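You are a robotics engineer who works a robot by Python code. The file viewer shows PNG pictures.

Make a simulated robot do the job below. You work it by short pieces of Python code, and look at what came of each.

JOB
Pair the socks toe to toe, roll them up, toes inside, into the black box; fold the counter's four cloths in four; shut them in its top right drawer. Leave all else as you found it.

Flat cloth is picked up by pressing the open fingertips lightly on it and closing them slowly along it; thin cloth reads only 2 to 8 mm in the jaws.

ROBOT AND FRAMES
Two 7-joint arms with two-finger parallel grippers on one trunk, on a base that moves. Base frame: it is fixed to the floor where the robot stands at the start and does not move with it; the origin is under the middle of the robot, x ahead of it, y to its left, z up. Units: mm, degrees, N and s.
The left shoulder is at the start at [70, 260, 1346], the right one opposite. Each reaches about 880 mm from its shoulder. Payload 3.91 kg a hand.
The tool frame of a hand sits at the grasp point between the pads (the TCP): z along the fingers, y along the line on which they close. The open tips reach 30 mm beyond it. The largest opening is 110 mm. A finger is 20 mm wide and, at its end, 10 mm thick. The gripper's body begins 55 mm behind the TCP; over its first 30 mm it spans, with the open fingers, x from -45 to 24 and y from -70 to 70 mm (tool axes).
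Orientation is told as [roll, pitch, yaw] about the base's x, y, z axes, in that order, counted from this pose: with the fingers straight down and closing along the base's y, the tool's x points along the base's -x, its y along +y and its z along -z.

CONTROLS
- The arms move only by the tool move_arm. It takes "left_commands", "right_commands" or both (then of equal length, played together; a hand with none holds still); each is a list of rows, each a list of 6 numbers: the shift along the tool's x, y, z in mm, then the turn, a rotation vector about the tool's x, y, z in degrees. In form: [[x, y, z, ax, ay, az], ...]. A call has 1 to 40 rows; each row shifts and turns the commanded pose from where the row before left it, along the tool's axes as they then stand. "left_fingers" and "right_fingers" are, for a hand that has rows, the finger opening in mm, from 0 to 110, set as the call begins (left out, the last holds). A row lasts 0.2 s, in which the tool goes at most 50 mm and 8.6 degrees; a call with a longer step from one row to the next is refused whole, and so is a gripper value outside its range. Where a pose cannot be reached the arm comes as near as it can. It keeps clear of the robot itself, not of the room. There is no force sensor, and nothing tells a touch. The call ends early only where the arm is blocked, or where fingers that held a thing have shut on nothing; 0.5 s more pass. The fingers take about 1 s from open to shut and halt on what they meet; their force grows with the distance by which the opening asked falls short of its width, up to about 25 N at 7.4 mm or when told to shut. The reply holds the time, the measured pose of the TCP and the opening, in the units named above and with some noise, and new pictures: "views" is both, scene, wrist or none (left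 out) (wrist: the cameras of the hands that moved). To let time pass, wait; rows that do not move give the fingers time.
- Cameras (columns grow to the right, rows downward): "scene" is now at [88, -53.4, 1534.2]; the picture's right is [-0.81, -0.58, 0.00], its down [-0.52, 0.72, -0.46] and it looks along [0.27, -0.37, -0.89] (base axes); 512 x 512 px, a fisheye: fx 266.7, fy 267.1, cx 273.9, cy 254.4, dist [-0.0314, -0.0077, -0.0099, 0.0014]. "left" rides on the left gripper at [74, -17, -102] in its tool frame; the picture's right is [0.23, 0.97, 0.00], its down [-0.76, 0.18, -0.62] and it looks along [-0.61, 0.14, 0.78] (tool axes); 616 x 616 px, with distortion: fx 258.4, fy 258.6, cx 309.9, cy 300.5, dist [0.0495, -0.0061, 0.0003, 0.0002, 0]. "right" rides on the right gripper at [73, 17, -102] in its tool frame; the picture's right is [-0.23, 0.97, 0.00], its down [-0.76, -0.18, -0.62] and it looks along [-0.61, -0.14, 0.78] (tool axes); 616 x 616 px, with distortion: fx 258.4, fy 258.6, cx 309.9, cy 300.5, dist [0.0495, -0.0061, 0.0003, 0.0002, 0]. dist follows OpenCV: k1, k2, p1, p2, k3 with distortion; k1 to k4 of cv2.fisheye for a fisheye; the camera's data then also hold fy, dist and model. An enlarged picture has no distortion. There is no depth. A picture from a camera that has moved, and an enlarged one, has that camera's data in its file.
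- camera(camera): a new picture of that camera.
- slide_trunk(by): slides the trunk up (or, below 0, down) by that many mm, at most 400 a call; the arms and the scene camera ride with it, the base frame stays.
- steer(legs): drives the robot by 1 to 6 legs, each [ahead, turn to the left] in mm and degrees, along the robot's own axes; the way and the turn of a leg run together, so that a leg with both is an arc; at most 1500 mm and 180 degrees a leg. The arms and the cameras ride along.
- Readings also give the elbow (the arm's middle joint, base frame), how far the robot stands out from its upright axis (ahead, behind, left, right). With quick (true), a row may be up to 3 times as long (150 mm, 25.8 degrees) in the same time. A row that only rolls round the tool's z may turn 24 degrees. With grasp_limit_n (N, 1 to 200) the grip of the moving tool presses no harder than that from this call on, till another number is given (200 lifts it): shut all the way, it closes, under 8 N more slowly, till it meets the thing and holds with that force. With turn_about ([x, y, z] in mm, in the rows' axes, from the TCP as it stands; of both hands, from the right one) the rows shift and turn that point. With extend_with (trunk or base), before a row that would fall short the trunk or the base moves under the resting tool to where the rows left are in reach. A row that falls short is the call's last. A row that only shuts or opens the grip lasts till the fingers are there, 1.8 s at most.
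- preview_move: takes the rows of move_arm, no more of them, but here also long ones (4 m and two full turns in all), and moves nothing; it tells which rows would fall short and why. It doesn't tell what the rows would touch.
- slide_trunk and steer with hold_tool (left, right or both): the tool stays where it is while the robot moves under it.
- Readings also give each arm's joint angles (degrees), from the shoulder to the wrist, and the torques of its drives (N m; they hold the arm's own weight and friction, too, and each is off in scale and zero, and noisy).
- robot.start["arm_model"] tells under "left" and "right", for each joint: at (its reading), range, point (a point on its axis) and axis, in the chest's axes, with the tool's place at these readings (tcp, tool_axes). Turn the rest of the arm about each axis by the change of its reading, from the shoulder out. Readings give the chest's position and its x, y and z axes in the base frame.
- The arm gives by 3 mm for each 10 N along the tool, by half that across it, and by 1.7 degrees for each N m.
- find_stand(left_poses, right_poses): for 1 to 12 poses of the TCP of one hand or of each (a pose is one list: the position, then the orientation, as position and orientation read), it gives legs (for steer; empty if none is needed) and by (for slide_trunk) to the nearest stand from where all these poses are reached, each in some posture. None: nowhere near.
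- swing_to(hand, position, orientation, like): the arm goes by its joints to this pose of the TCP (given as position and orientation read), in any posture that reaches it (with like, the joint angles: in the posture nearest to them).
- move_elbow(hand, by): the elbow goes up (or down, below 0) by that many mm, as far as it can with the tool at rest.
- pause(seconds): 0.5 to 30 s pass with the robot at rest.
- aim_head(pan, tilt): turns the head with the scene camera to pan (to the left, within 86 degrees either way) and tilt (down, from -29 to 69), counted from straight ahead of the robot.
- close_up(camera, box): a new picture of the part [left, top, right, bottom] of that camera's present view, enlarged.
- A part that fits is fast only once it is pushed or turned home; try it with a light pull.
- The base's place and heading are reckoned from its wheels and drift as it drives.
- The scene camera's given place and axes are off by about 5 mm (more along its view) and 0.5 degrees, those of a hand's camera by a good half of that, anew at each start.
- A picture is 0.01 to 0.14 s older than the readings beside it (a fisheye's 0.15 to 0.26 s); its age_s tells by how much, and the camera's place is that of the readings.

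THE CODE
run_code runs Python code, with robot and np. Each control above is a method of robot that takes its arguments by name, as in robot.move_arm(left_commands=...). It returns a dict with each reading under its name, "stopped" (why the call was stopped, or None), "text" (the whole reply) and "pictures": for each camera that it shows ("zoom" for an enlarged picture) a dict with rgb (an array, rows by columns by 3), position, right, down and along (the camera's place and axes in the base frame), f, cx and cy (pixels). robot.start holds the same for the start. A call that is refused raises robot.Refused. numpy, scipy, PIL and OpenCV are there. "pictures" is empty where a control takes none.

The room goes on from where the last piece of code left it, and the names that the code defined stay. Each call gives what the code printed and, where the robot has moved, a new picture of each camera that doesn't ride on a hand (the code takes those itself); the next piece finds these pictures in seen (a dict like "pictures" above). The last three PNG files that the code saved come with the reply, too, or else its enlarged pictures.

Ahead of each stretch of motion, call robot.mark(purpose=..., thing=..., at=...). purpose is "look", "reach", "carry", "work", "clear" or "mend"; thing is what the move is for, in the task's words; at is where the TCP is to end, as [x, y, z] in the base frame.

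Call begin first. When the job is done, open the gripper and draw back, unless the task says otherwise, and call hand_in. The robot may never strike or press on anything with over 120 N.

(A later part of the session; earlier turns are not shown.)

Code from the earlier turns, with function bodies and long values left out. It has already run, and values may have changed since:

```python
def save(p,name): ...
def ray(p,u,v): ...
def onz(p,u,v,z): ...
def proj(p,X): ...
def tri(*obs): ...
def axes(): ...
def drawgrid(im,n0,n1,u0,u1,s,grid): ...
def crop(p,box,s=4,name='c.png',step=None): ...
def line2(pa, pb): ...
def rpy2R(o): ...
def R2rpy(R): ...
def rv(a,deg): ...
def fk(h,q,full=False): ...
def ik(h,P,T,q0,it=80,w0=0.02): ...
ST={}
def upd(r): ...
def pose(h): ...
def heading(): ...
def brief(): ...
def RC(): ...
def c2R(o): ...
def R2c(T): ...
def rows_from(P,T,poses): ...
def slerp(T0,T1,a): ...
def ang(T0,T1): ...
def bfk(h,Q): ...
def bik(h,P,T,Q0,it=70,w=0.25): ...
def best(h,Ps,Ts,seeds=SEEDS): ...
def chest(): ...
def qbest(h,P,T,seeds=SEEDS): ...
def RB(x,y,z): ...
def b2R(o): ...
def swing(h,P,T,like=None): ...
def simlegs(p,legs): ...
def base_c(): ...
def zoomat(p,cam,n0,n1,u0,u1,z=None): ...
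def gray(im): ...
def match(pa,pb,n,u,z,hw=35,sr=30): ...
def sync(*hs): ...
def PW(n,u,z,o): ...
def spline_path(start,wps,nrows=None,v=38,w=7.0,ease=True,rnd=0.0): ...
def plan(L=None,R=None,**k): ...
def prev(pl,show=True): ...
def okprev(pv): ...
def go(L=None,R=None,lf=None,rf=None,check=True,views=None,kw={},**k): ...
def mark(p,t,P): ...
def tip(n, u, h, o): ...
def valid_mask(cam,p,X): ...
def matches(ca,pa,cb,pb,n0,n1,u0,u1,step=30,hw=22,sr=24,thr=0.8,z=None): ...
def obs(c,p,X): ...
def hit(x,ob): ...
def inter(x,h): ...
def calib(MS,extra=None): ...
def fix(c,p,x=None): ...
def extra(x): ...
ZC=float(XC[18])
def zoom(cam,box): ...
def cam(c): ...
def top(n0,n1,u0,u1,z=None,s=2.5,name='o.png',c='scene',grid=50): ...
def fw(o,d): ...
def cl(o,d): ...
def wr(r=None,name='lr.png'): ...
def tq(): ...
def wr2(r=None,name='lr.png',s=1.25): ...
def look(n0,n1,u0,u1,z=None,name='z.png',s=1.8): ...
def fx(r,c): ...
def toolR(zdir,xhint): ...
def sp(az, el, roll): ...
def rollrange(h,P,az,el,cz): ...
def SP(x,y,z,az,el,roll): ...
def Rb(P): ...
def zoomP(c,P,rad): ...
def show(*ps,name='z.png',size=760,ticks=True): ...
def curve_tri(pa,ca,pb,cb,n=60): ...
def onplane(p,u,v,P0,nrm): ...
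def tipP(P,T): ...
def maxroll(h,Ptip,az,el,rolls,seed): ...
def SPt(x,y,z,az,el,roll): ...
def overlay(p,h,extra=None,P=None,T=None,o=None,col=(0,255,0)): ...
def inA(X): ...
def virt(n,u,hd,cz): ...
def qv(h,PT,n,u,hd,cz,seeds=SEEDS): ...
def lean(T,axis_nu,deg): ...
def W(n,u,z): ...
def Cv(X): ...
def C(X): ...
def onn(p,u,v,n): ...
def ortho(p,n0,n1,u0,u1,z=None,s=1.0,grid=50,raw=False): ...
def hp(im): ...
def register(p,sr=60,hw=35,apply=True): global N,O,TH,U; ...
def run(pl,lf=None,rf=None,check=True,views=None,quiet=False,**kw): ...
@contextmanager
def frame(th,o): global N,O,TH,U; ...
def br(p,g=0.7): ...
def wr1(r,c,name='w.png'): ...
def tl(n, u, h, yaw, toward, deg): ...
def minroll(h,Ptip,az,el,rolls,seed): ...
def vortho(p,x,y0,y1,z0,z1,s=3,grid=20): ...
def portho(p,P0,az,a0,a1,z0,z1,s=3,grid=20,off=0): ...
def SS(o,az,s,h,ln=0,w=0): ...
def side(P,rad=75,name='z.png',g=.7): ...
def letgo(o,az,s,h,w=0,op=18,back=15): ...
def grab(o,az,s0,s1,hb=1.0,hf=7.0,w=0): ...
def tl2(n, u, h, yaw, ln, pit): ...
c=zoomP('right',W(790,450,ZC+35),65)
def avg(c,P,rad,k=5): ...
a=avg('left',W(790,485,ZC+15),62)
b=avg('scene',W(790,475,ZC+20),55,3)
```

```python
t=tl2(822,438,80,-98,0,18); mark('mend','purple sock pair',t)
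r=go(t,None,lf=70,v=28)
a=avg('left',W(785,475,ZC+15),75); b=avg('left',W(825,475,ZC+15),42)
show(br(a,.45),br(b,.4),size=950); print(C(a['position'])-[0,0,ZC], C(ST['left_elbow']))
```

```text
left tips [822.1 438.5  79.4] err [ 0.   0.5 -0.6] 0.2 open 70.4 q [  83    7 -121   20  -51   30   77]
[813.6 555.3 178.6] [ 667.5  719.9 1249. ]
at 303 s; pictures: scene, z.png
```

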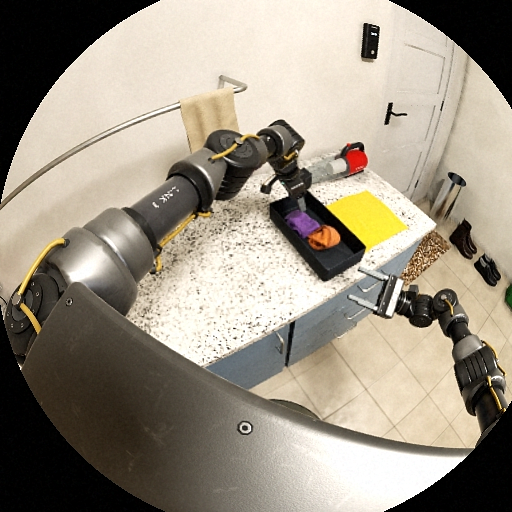

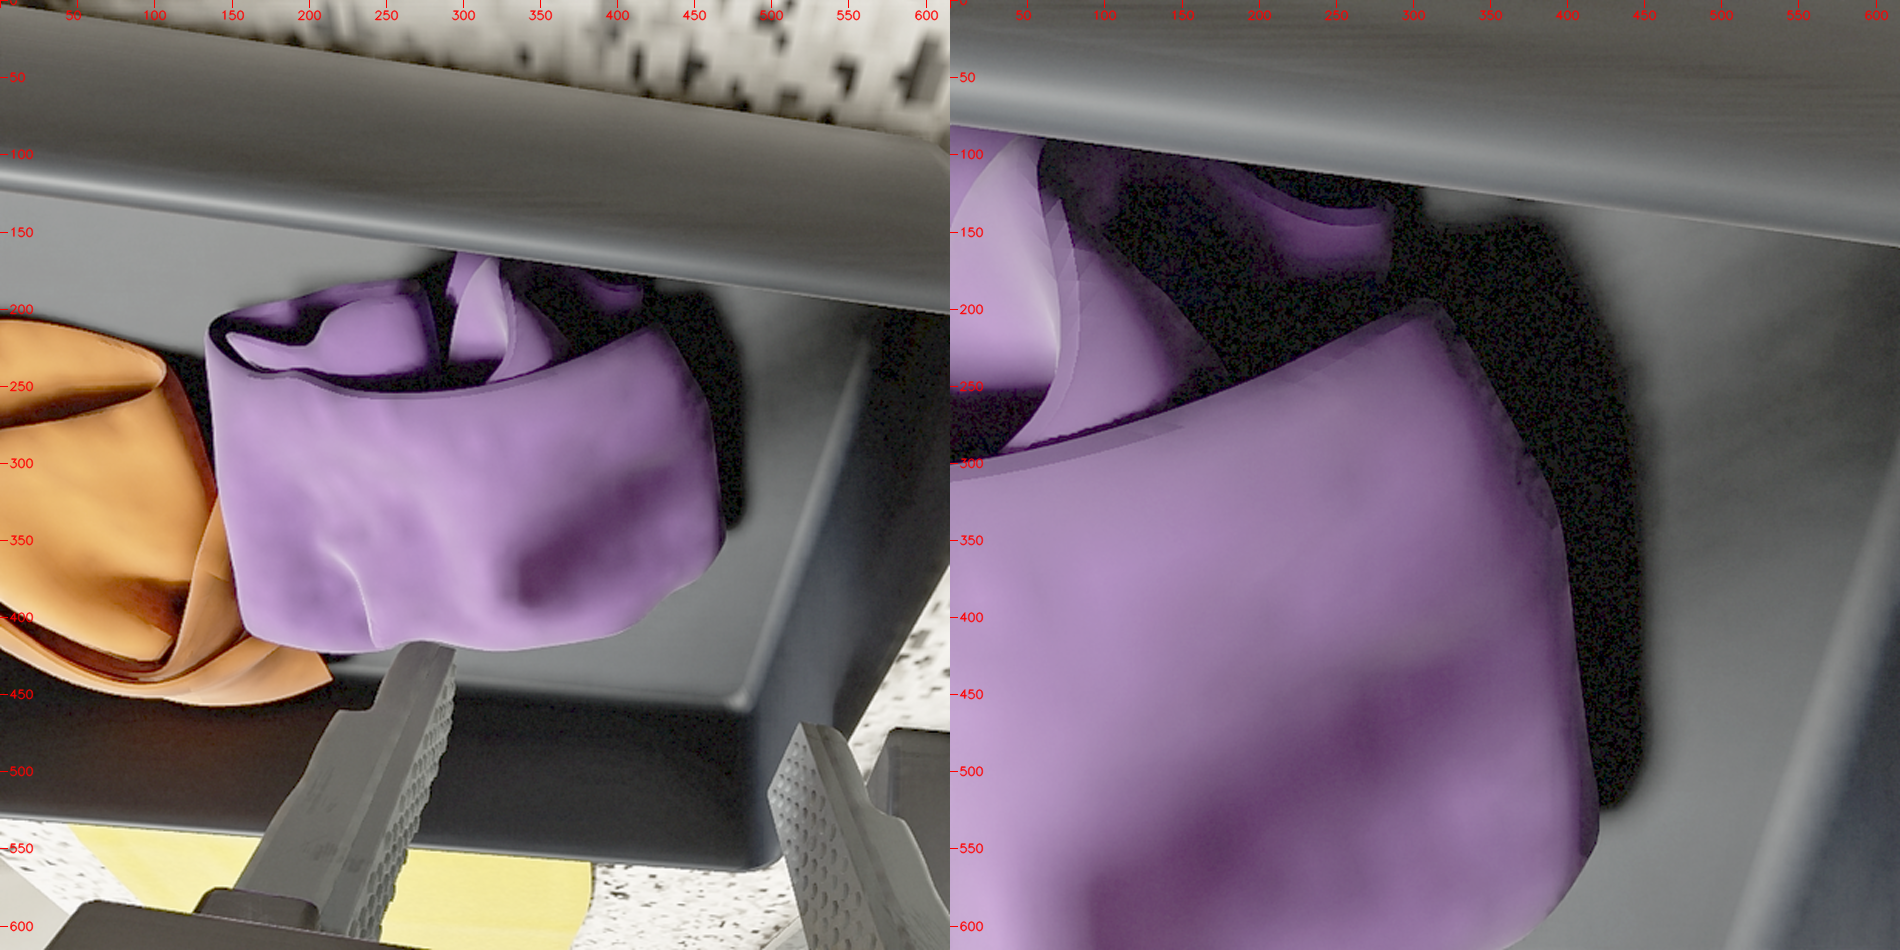

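```python
a=avg('left',W(705,430,ZC+25),75,3); b=avg('scene',W(695,430,ZC+25),70,3); c=avg('right',W(695,430,ZC+35),70,2)
show(br(a,.7),br(b,.7),br(c,.7),size=660)
```

```text
at 303 s; pictures: z.png
```

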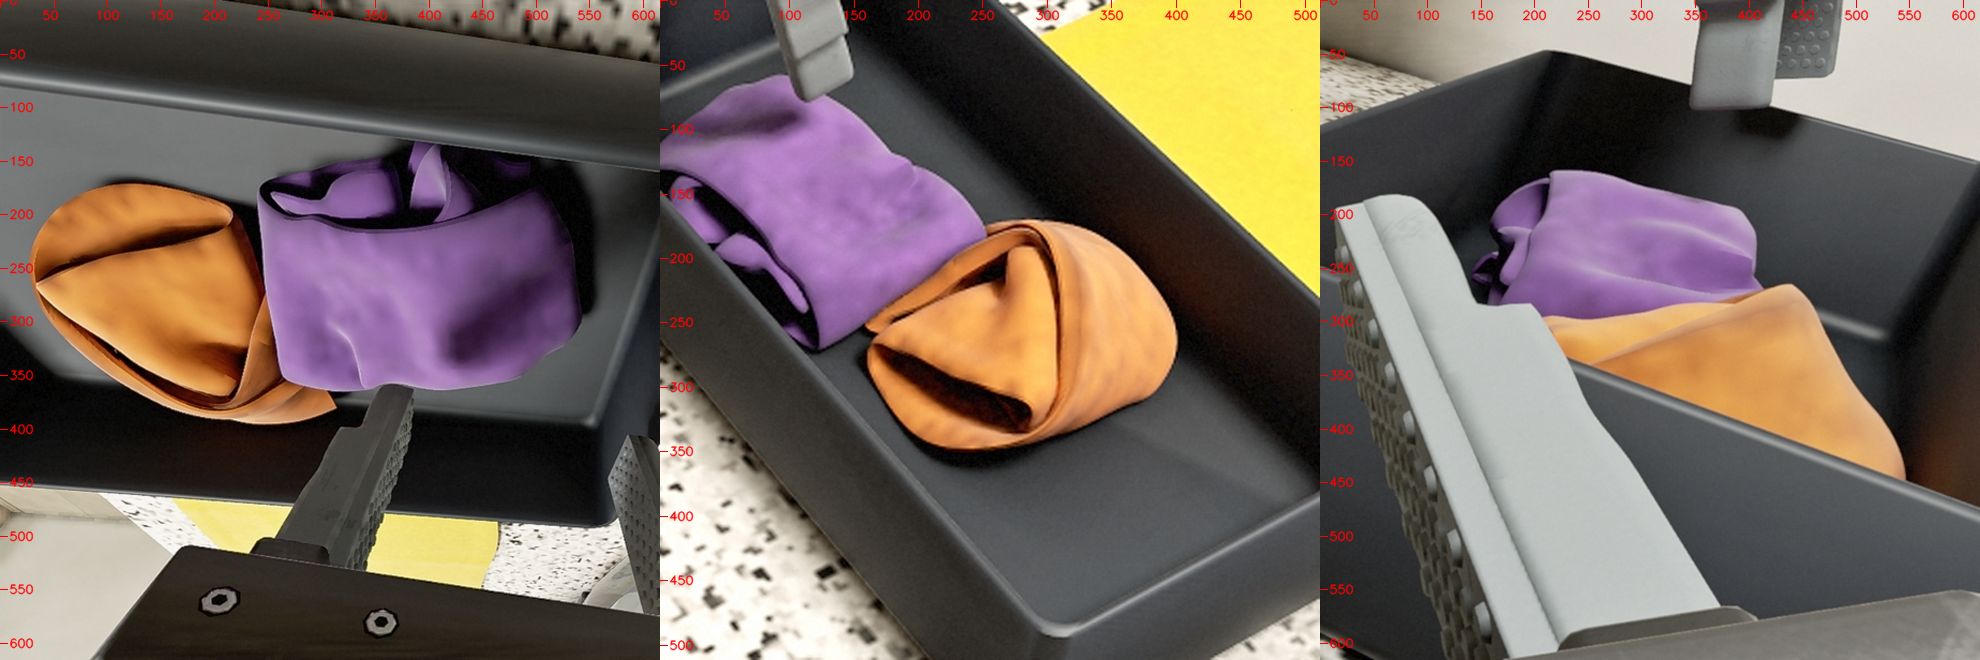

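```python
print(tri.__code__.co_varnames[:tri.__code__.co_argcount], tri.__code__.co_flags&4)
for nm,pa,pb in [('slit far',(212,203),(166,268)),('slit near',(37,265),(288,328)),('apex',(205,365),(280,196)),('band peak',(208,378),(293,180))]:
    try: X=tri((a,pa),(b,pb))
    except Exception as e: X=tri(a,pa,b,pb)
    print(nm,X)
for k in 'o1 a1 o2 a2 o3 a3 o4 a4 o5 a5 o6 a6 o0 a0'.split():
    if k in globals(): print(k,globals()[k] if np.size(globals()[k])<5 else '')
```

```text
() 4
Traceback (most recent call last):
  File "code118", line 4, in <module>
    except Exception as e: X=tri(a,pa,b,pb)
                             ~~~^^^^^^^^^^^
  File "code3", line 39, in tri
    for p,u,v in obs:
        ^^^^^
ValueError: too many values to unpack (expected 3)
at 303 s; pictures: none, as the robot has not moved
```

```python
for nm,pa,pb in [('slit far',(212,203),(166,268)),('slit near',(37,265),(288,328)),('apex',(205,365),(280,196)),('band peak',(208,378),(293,180))]:
    X=tri((a,*pa),(b,*pb)); print(nm,X if not isinstance(X,np.ndarray) else C(X)-[0,0,ZC], (C(X[0])-[0,0,ZC]) if isinstance(X,tuple) else '')
for k in 'o1 a1 o2 a2 o3 a3 o4 a4 o5 a5 o6 a6 o0 a0'.split():
    if k in globals(): print(k,globals()[k] if np.size(globals()[k])<5 else '')
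```

```text
slit far (array([ 856.1, -215. ,  857.2]), [2.5, 2.5]) [716.7 465.   16.5]
slit near (array([ 798. , -180.8,  874.9]), [0.5, 0.5]) [651.5 447.7  34.1]
apex (array([ 811.2, -241.3,  889.3]), [0.6, 0.6]) [703.9 414.6  48.6]
band peak (array([ 807.6, -245.9,  893.5]), [2.3, 2.3]) [704.6 408.7  52.8]
o1 (778, 741)
o2 (697, 842)
a2 -55
o3 (678, 925)
a3 -97
o4 (682, 874)
a4 -75
o5 (684, 978)
a5 -95
o6 (694, 983)
a6 -85
at 303 s; pictures: none, as the robot has not moved
```

```python
t=tl2(687,443,11,-76,0,10); mark('mend','orange sock pair',t)
r=go([tl2(740,448,88,-84,0,12),tl2(687,452,62,-76,0,10),tl2(687,446,30,-76,0,10),t],None,lf=42,v=20)
side(W(690,440,ZC+25),80,g=.7)
```

```text
left tips [687.5 443.1  12.4] err [0.5 0.  1.4] 0.3 open 42.0 q [ 76   5 -99  35 -63   0 102]
at 306 s; pictures: scene, z.png
```

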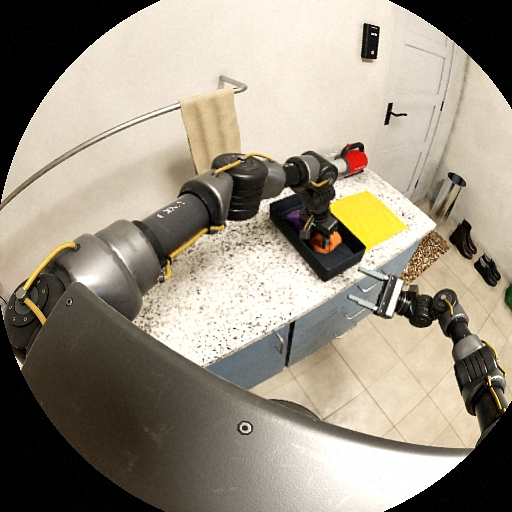

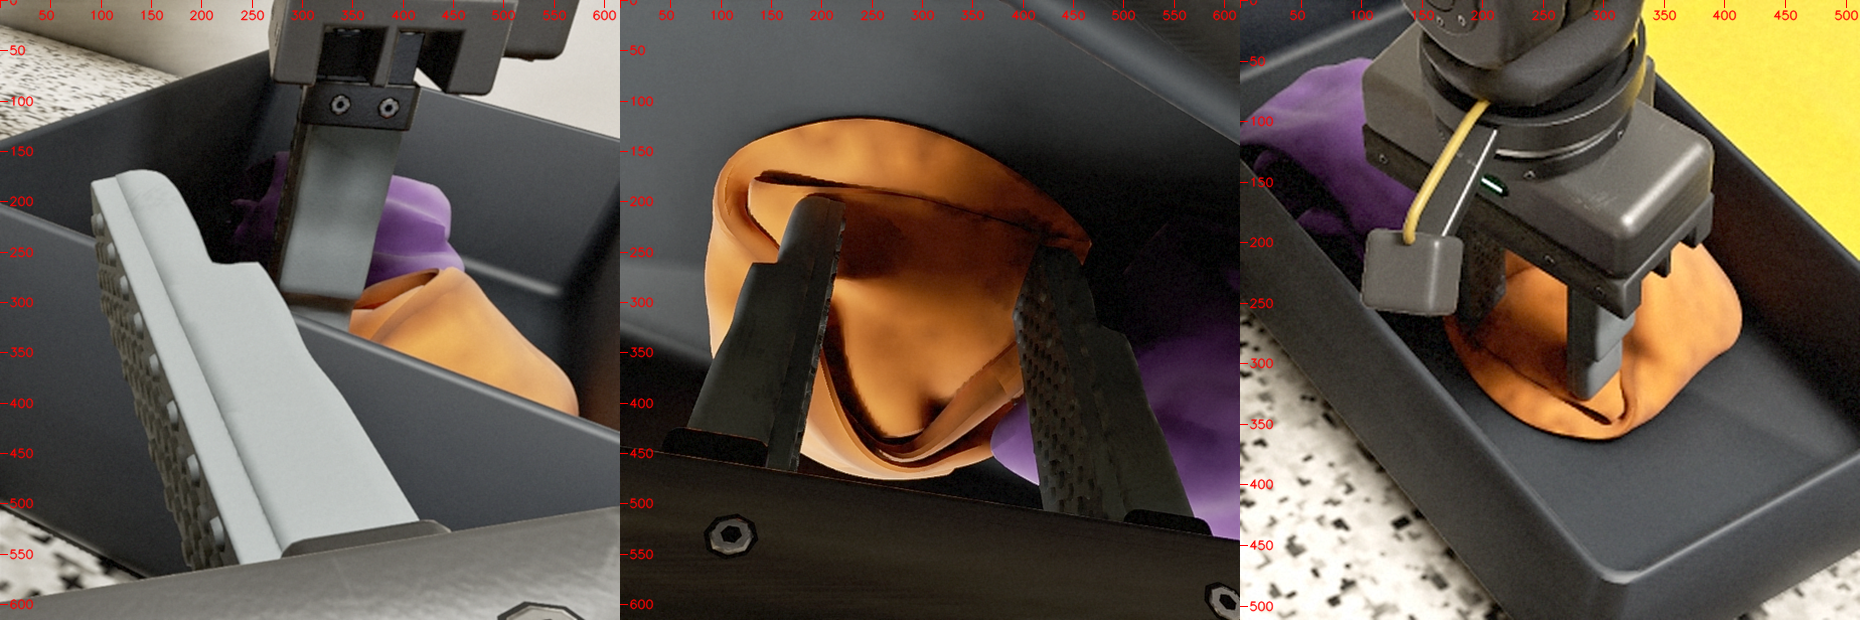

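```python
r=go([tl2(686,443,11.5,-76,0,10),tl2(685,443,12.5,-76,0,10)],None,lf=0,nrows=5,ease=False,kw=dict(grasp_limit_n=20))
if ST['left_opening']<22:
    r=go([tl2(680,446,70,-78,0,8),tl2(675,465,160,-88,0,6),tl2(675,520,205,-100,0,8)],None,v=30)
P,T=pose('left'); side(P+80*T[:,2],130,g=.8)
```

```text
left tips [685.8 443.   12.4] err [ 0.7  0.1 -0.1] 0.4 open 6.4 q [ 76   5 -98  37 -63  -1 102]
  left tips [674.6 519.6 204.4] err [-0.5 -0.4 -0.6] 0.5 open 6.4 q [ 103   22 -110   85  -69   10  110]
at 312 s; pictures: scene, z.png
```

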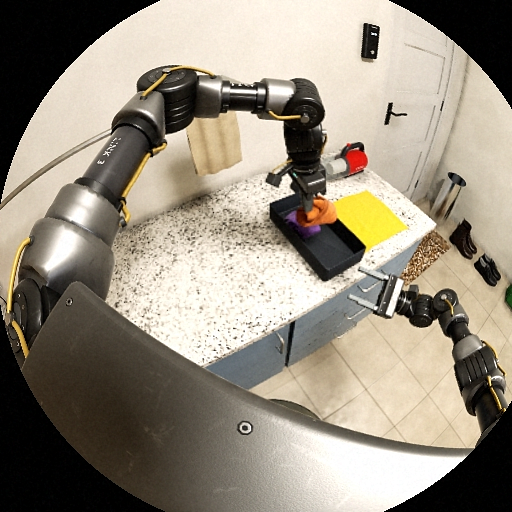

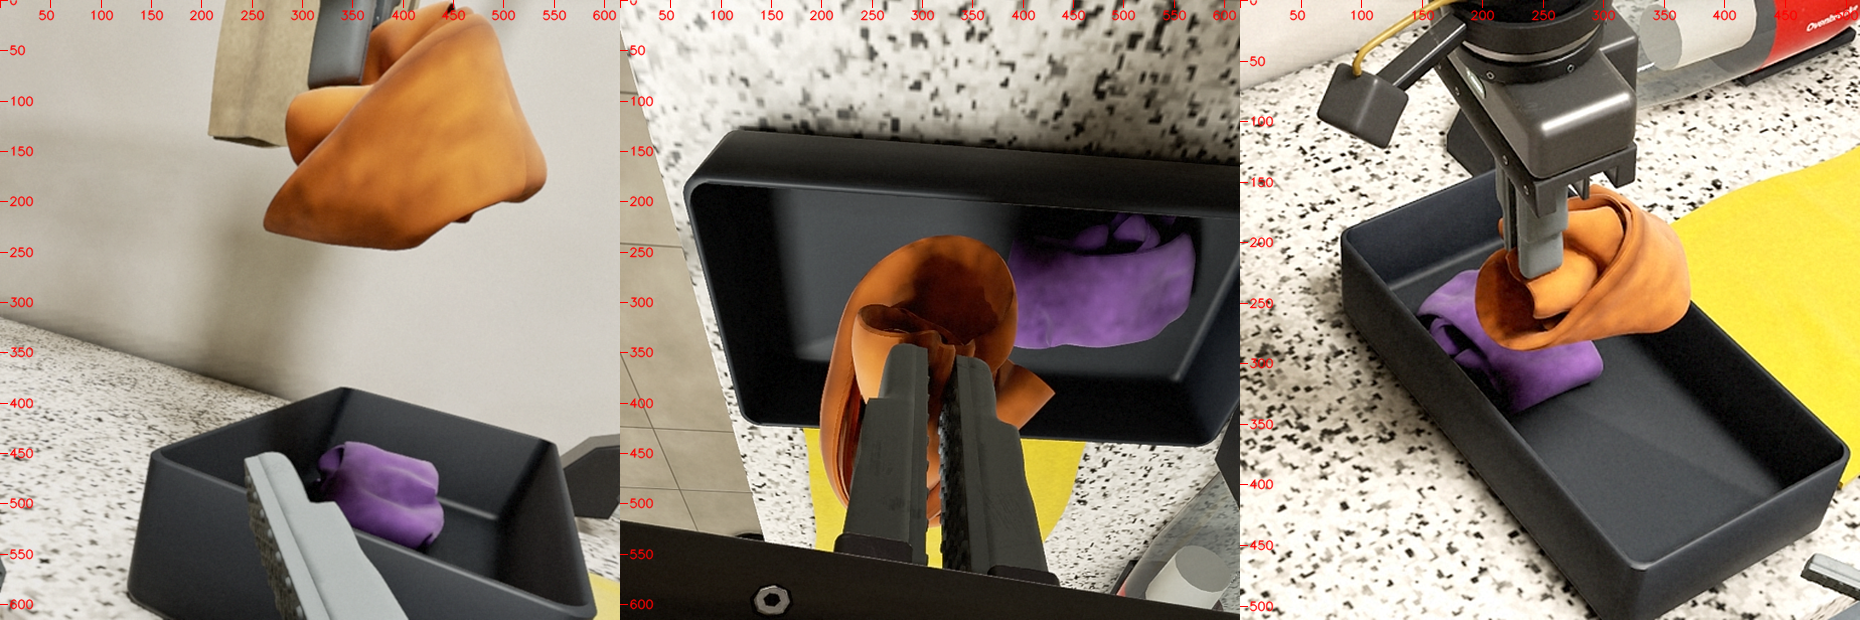

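```python
wp=[tl(700,600,205,-130,-10,25),tl(760,680,200,-165,10,62)]
pl=plan(wp,None,v=40,w=8); print(len(pl['left']),prev(pl,False)['text'][:200])
mark('carry','orange sock pair',wp[-1])
r=run(pl)
P,T=pose('left'); side(P+30*T[:,2]-[0,0,70],130,g=.8)
```

```text
14 left hand would fall short: row 13, 14 (row 13: joint 3, 5 at its end (1 is at the shoulder); short by 8.0 mm and 5.0 degrees; the last pose is in reach with the trunk moved by -200.0 mm; with extend_
Traceback (most recent call last):
  File "code122", line 4, in <module>
    r=run(pl)
  File "code63", line 45, in run
    if not okprev(pv): raise RuntimeError(pv['text'])
                       ^^^^^^^^^^^^^^^^^^^^^^^^^^^^^^
RuntimeError: left hand would fall short: row 13, 14 (row 13: joint 3, 5 at its end (1 is at the shoulder); short by 8.0 mm and 5.0 degrees; the last pose is in reach with the trunk moved by -200.0 mm; with extend_with the robot looks for a place from which the rows are in reach)
at 312 s; pictures: scene
```

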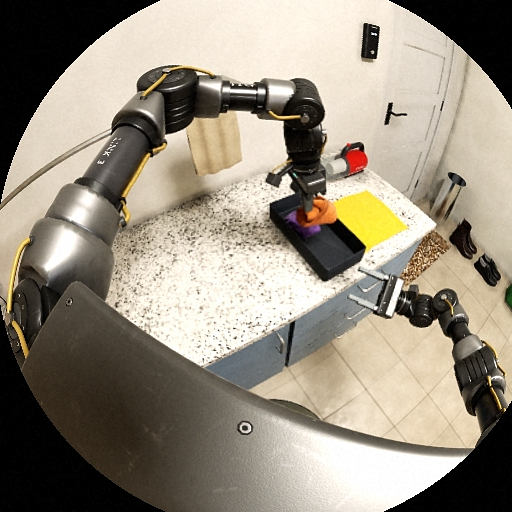

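```python
for al,ln,n_,u_,h_ in [(-25,60,780,690,200),(-35,60,780,690,200),(-45,60,770,680,200),(-15,55,790,700,200),(-30,70,790,690,210)]:
    wp=[tl(715,600,205,(al-180-100)/2,al,ln*.4),tl(n_,u_,h_,al-180,al,ln)]
    pl=plan(wp,None,v=40,w=8); print(al,ln,len(pl['left']),prev(pl,False)['text'][:130])
```

```text
-25 60 18 left hand would fall short: row 16, 17, 18 (row 16: joint 3, 5 at its end (1 is at the shoulder); short by 8.0 mm and 4.0 degrees;
-35 60 19 left hand would fall short: row 17, 18, 19 (row 17: joint 3, 5 at its end (1 is at the shoulder); short by 8.0 mm and 4.0 degrees;
-45 60 20 left hand would fall short: row 19, 20 (row 19: joint 3, 5 at its end (1 is at the shoulder); short by 7.0 mm and 5.0 degrees; ano
-15 55 16 left hand would fall short: row 15, 16 (row 15: joint 3, 5 at its end (1 is at the shoulder); short by 4.0 mm and 2.0 degrees; ano
-30 70 19 left hand would fall short: row 15, 16, 17, 18, 19 (row 15: joint 3, 5 at its end (1 is at the shoulder); short by 9.0 mm and 5.0
at 312 s; pictures: scene
```

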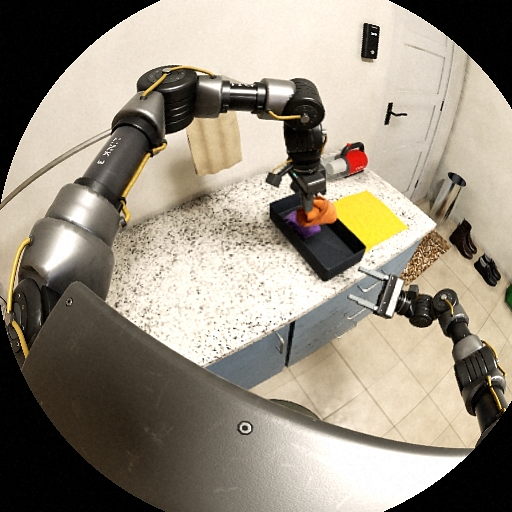

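```python
ok=None
for al,ln,n_,u_,h_ in [(-45,58,760,660,170),(-45,54,760,660,175),(-45,50,760,670,180),(-35,50,770,680,180)]:
    wp=[tl(712,595,205,(al-180-100)/2,al,ln*.4),tl(n_,u_,h_,al-180,al,ln)]
    pl=plan(wp,None,v=40,w=8); pv=prev(pl,False); print(al,ln,len(pl['left']),pv['text'][:130])
    if okprev(pv): ok=pl; break
if ok:
    mark('carry','orange sock pair',wp[-1]); r=run(ok)
    P,T=pose('left'); side(P+30*T[:,2]-[0,0,70],130,g=.8)
```

```text
-45 58 20 left hand would fall short: row 20 (row 20: joint 3, 5 at its end (1 is at the shoulder); short by 4.0 mm and 3.0 degrees; another
-45 54 20 every row is in reach
  left tips [759.2 660.  174.5] err [-0.9 -0.1 -0.6] 0.4 open 5.6 q [ 103   29 -139  131  -75  -68   32]
at 317 s; pictures: scene, z.png
```

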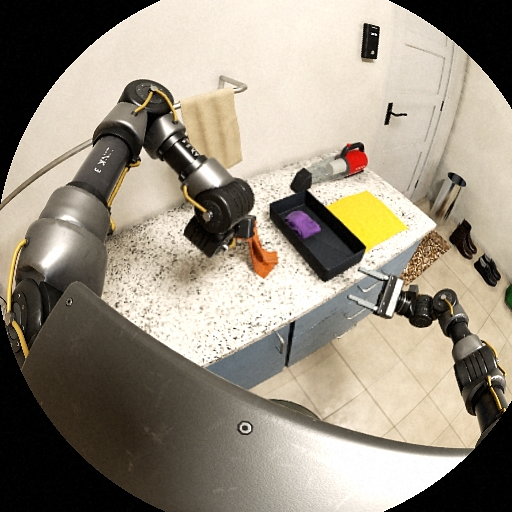

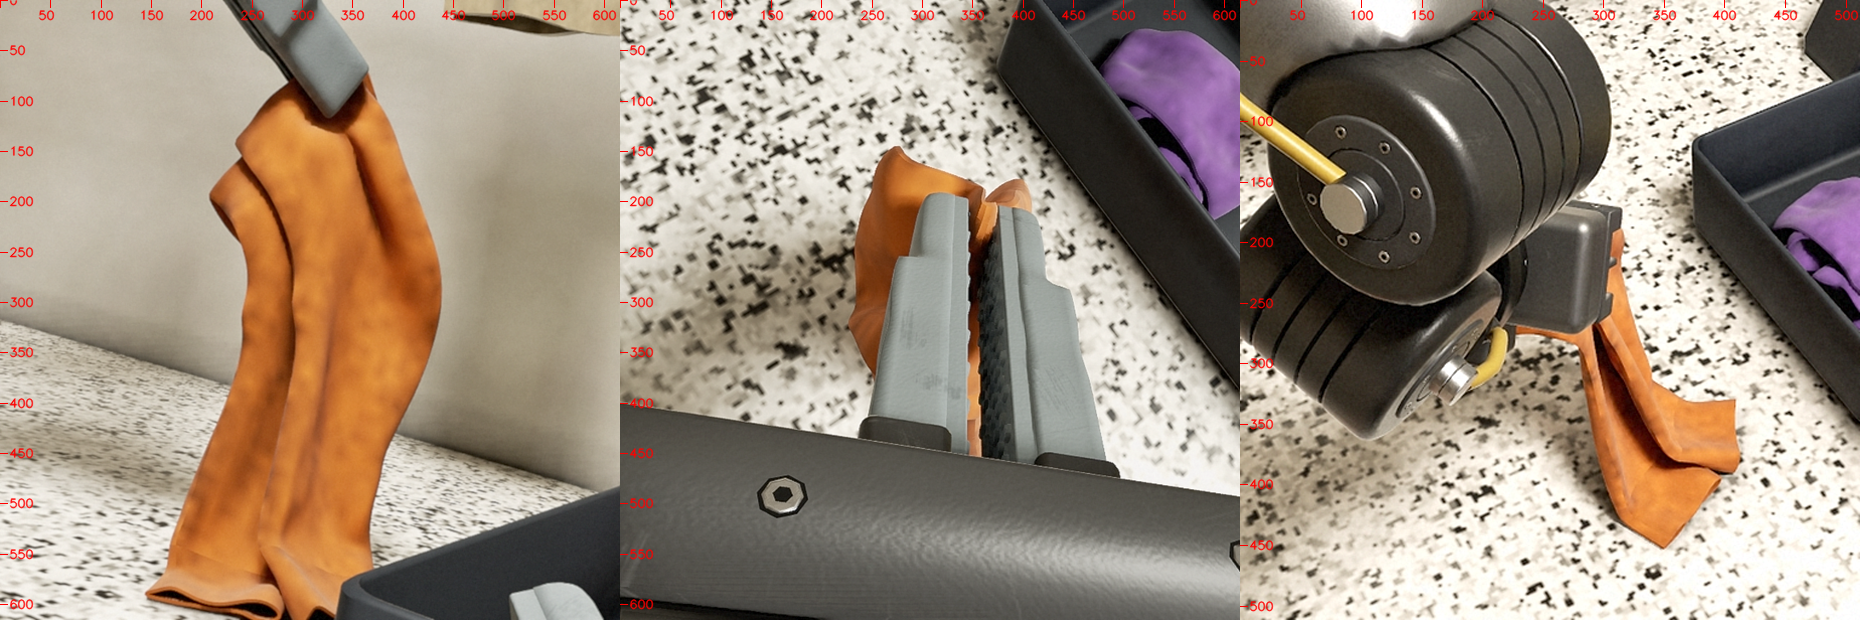

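```python
mark('carry','orange sock pair',tl(790,720,15,-150,-60,50))
r=upd(robot.slide_trunk(by=112)); sync()
ok=None
for cand in [tl(705,870,245,-150,-60,10),tl(705,850,245,-150,-60,20),tl(715,820,245,-150,-60,25)]:
    pl=plan([cand],None,v=30,w=7); pv=prev(pl,False); print(len(pl['left']),pv['text'][:130])
    if okprev(pv): ok=pl; break
if ok:
    r=run(ok); P,T=pose('left'); side(P+30*T[:,2]-[0,0,90],140,g=.8); brief()
```

```text
15 every row is in reach
  left tips [706.1 871.3 246.8] err [1.  1.2 1.8] 0.5 open 5.2 q [ 109   71 -128  142  -69  -20   62]
t 323.9 stop None base [189.8 929. ] -56.1 chest z 1422.8 out [600.0, 280.0, 680.0, 410.0]
left nuz [ 703.4  875.7 1117.1] rpy [   9.9    0.3 -150.4] open 5.2 q [ 109.    71.1 -127.5  142.5  -68.6  -20.4   62.1] elb [ 812.  1094.2 1453. ]
right nuz [ 464.1  468.2 1024.2] rpy [103.   67.3 -44. ] open 69.6 q [ 41.5  13.8 -48.3  43.6 -63.1  48.6 157.6] elb [  99.9  472.1 1157. ]
at 325 s; pictures: scene, z.png
```

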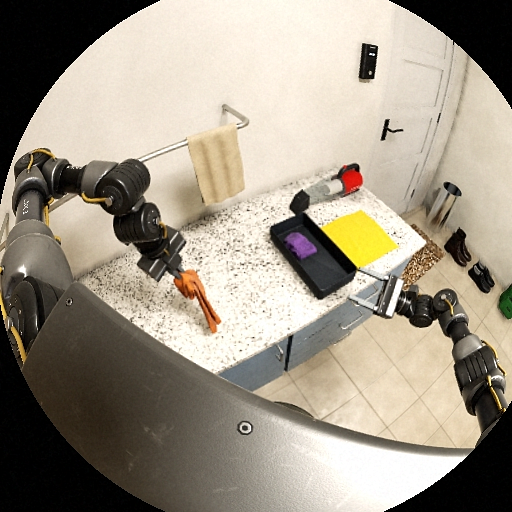

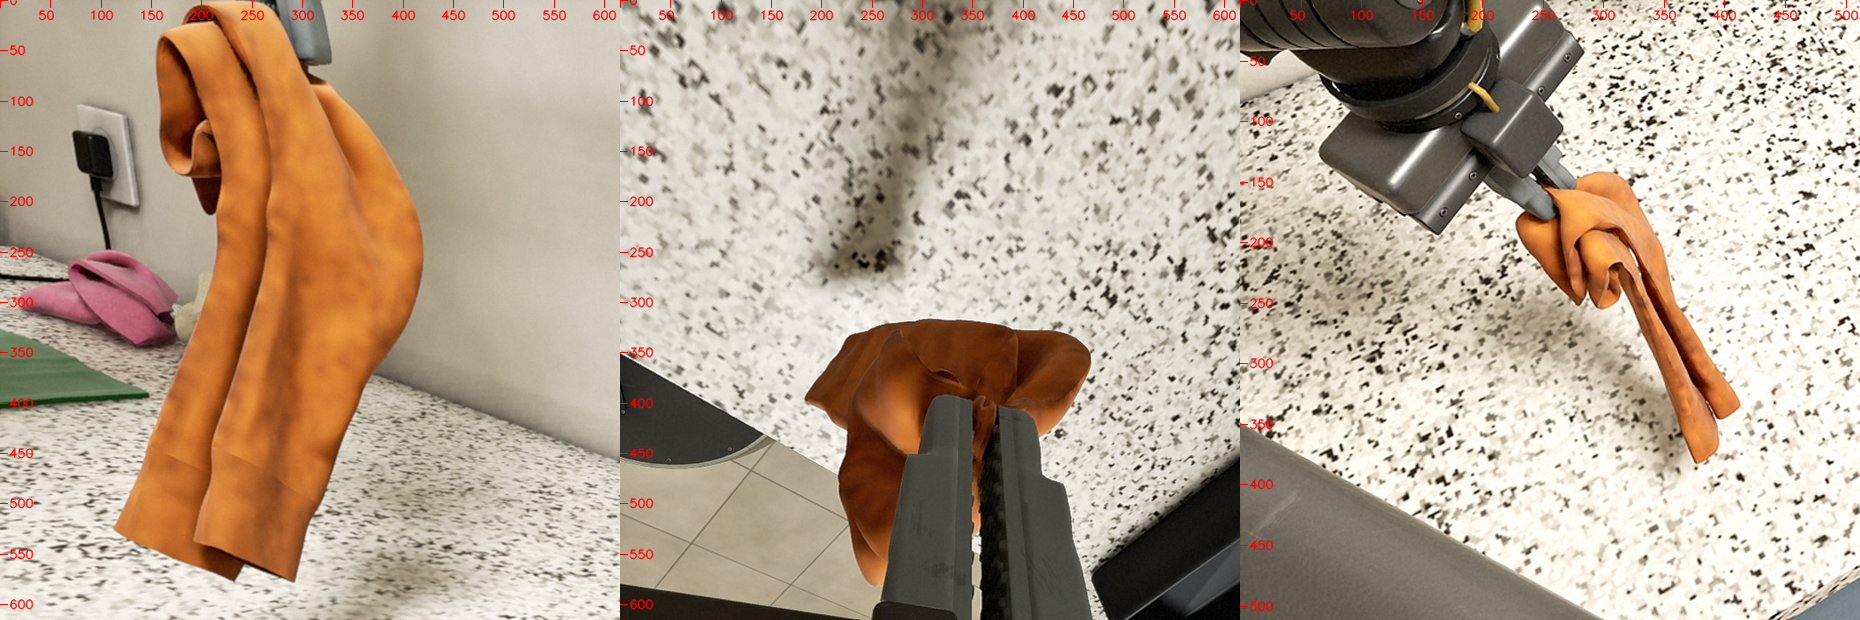

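```python
P,T=pose('left'); X=P+30*T[:,2]+W(-20,10,-30)-W(0,0,0)
a=avg('right',X,75,3); b=avg('scene',X,75,3); c=avg('left',X,75,3)
show(br(a,.7),br(b,.7),br(c,.55),size=660)
```

```text
at 325 s; pictures: z.png
```

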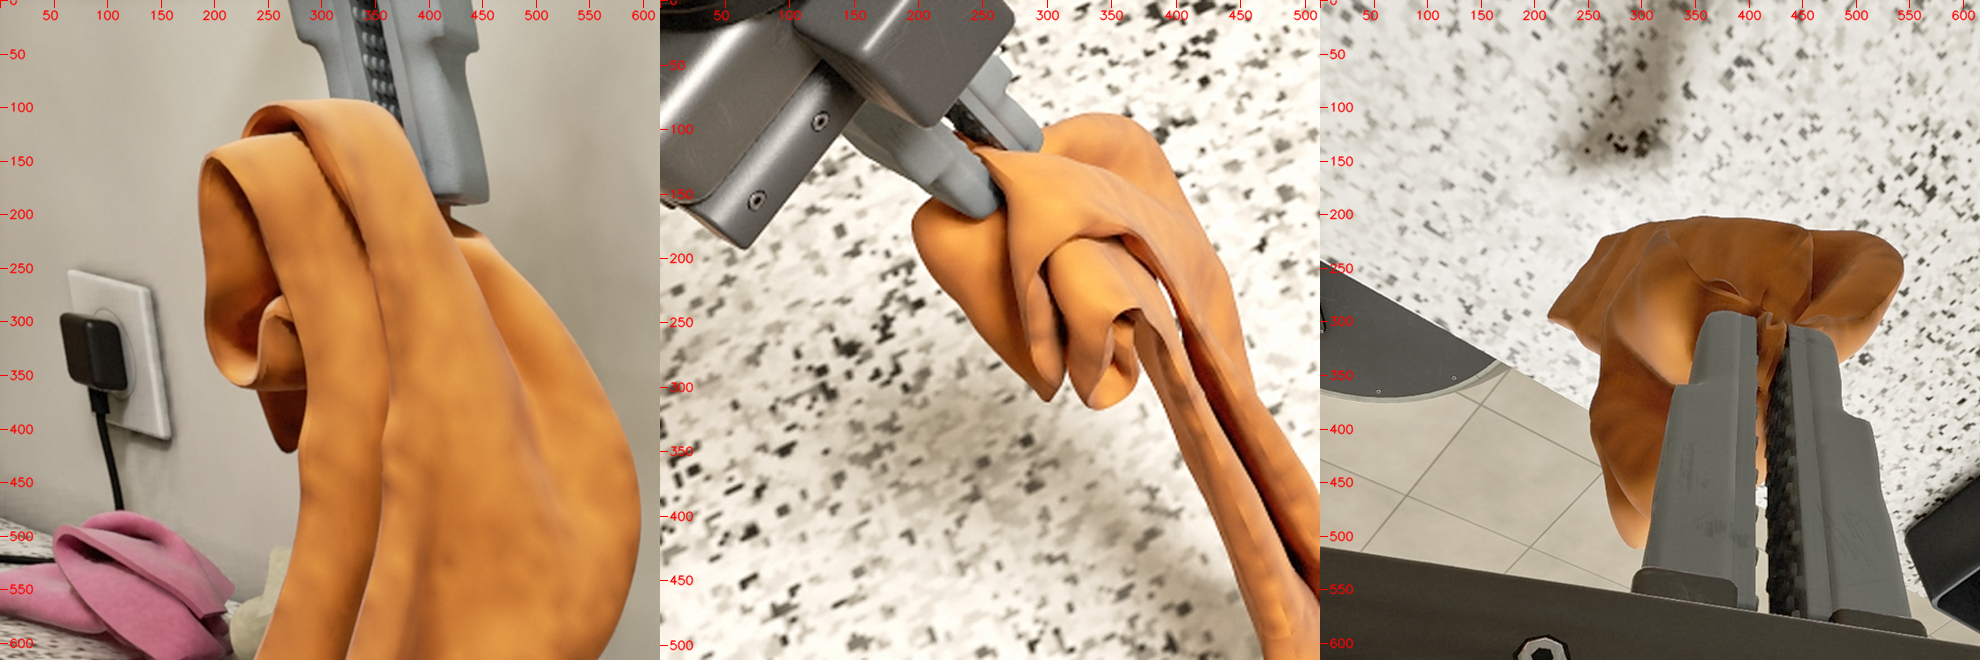

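```python
o=(706,871); az=-68
def DR(d,h,ln=0,yaw=-154): 
    a=np.radians(az); return tl(o[0]+d*np.cos(a),o[1]+d*np.sin(a),h,yaw,az,ln)
wp=[DR(14,212,10),DR(75,140,10),DR(140,75,5),DR(185,35,0),DR(205,17,-5)]
mark('work','orange sock pair',wp[-1])
r=go(wp,None,v=22)
P,T=pose('left'); side(W(745,740,ZC+15),120,g=.8)
z=top(580,900,580,960,z=ZC+8,s=2.3)
```

```text
left tips [783.7 682.5  18.2] err [0.9 1.4 1.2] 0.4 open 5.2 q [  74   28 -124   60  -51    9   31]
at 328 s; pictures: scene, z.png, o.png
```

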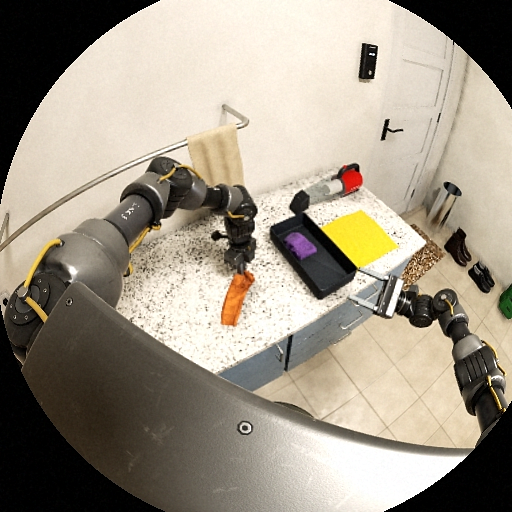

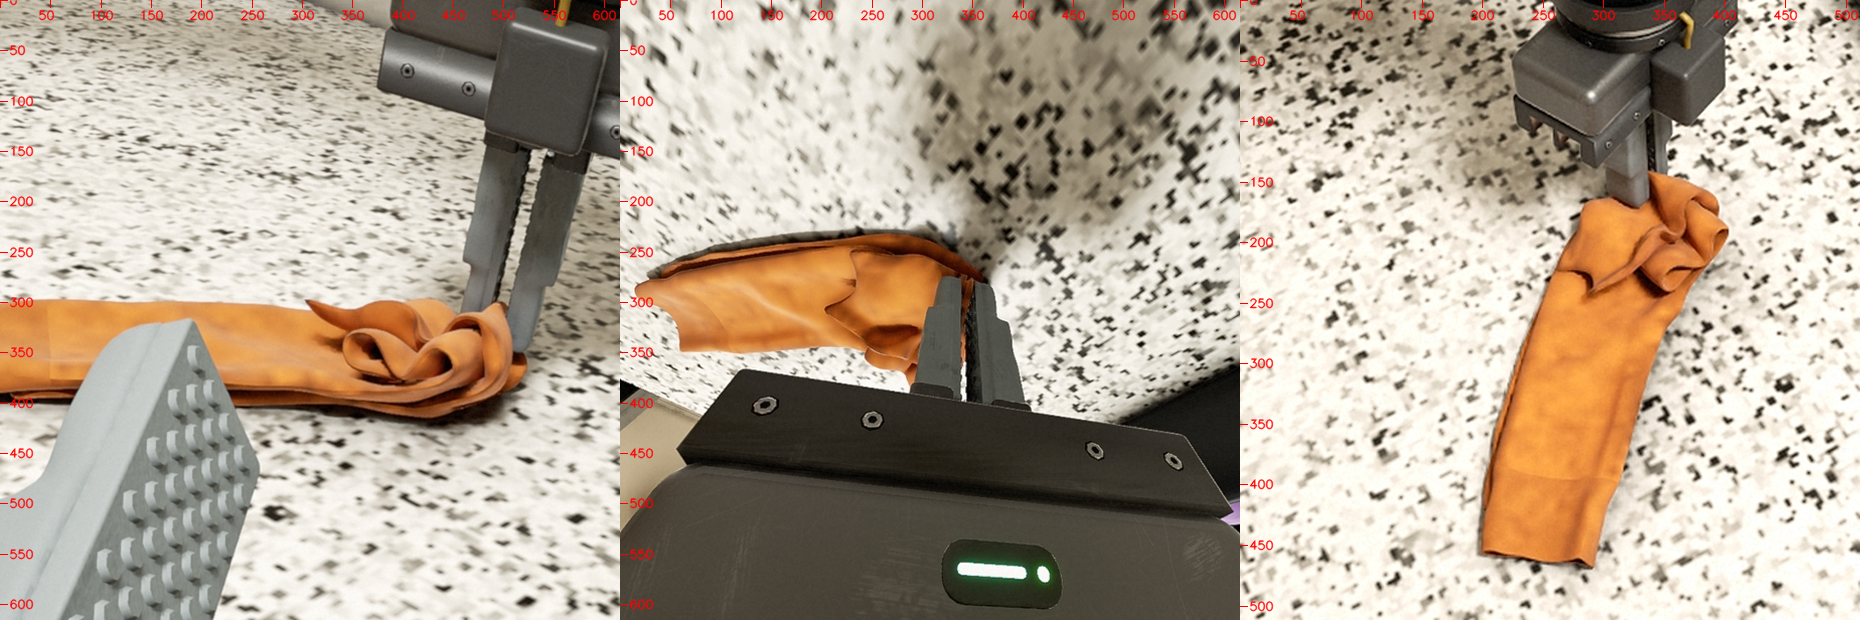

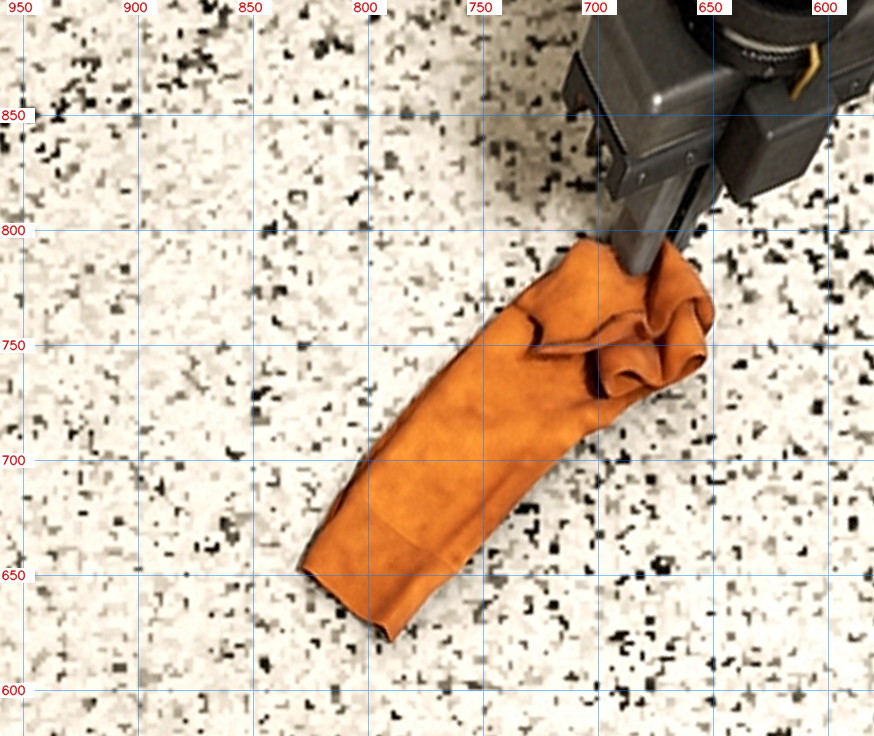

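```python
mark('reach','orange sock pair',SS((638,809),-42,-14,2))
r=go(DR(205,19,-5),None,lf=22,nrows=3)
oc=(638,809)
r=go([DR(203,50,-3),SS(oc,-52,-90,62,0),SS(oc,-43,-14,40,0)],None,lf=44,v=30)
side(W(645,803,ZC+5),70,g=.8)
z=top(580,900,580,960,z=ZC+8,s=2.3)
```

```text
left tips [783.5 682.4  20.3] err [0.7 1.3 1.3] 0.4 open 22.0 q [  74   28 -124   61  -52    8   31]
  left tips [648.6 801.3  41.9] err [0.4 1.7 1.9] 0.4 open 44.0 q [  71   44 -120  110  -52  -27   73]
at 332 s; pictures: scene, z.png, o.png
```

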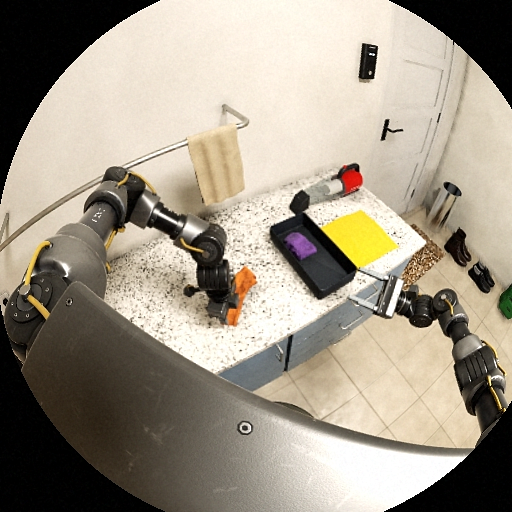

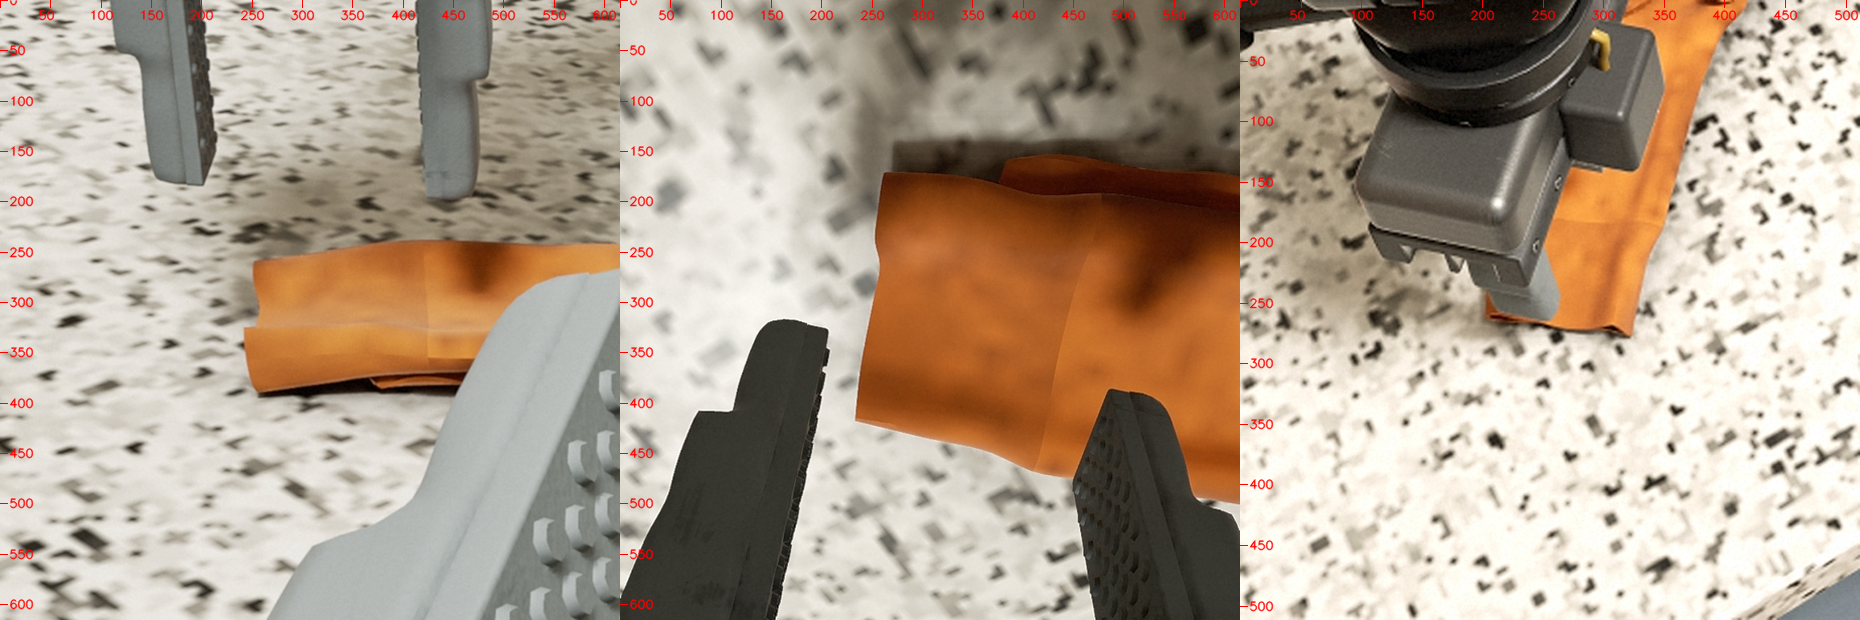

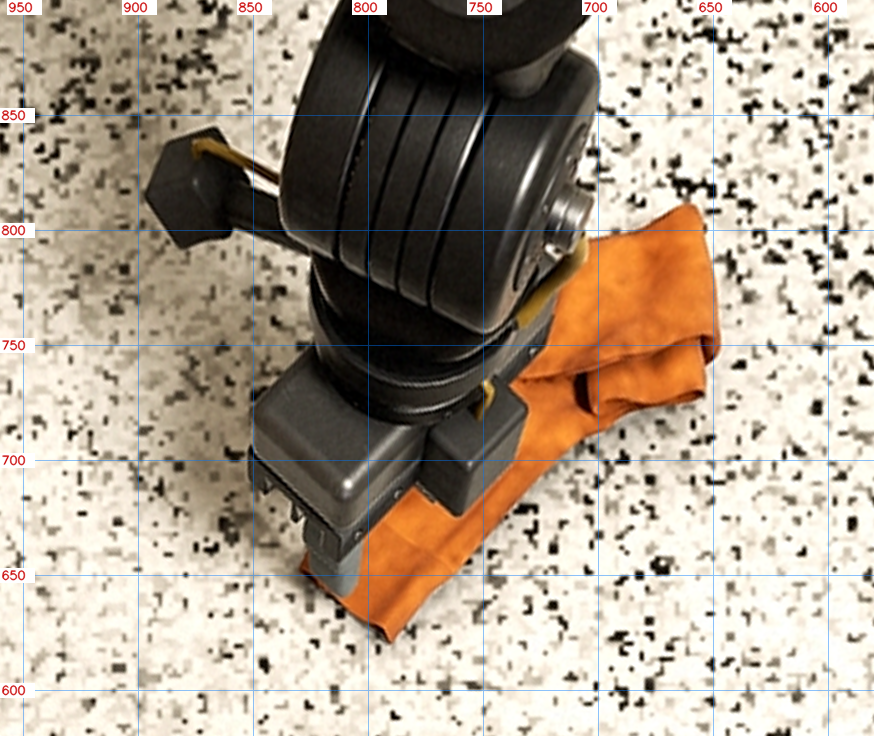

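```python
az=-43
r=go([SS(oc,az,-10,22,18),SS(oc,az,-11,9,22)],None,lf=36,v=14,w=6)
r=go([SS(oc,az,-42,9,22)],None,v=10)
side(W(662,788,ZC+8),70,g=.8,name='a.png')
r=go([SS(oc,az,-43,0,0)],None,v=10,w=7)
side(W(662,788,ZC+8),70,g=.8)
```

```text
left tips [647.3 802.7  10.2] err [1.3 0.9 1.3] 0.5 open 36.0 q [  60   45 -124  114  -29  -60   60]
  left tips [669.3 781.6  10.8] err [0.7 1.  1.9] 0.5 open 36.0 q [  61   45 -122  111  -31  -55   60]
  left tips [669.6 780.8   3.6] err [0.  0.9 3.6] 0.5 open 36.0 q [  66   42 -117   98  -49  -23   65]
at 336 s; pictures: scene, a.png, z.png
```

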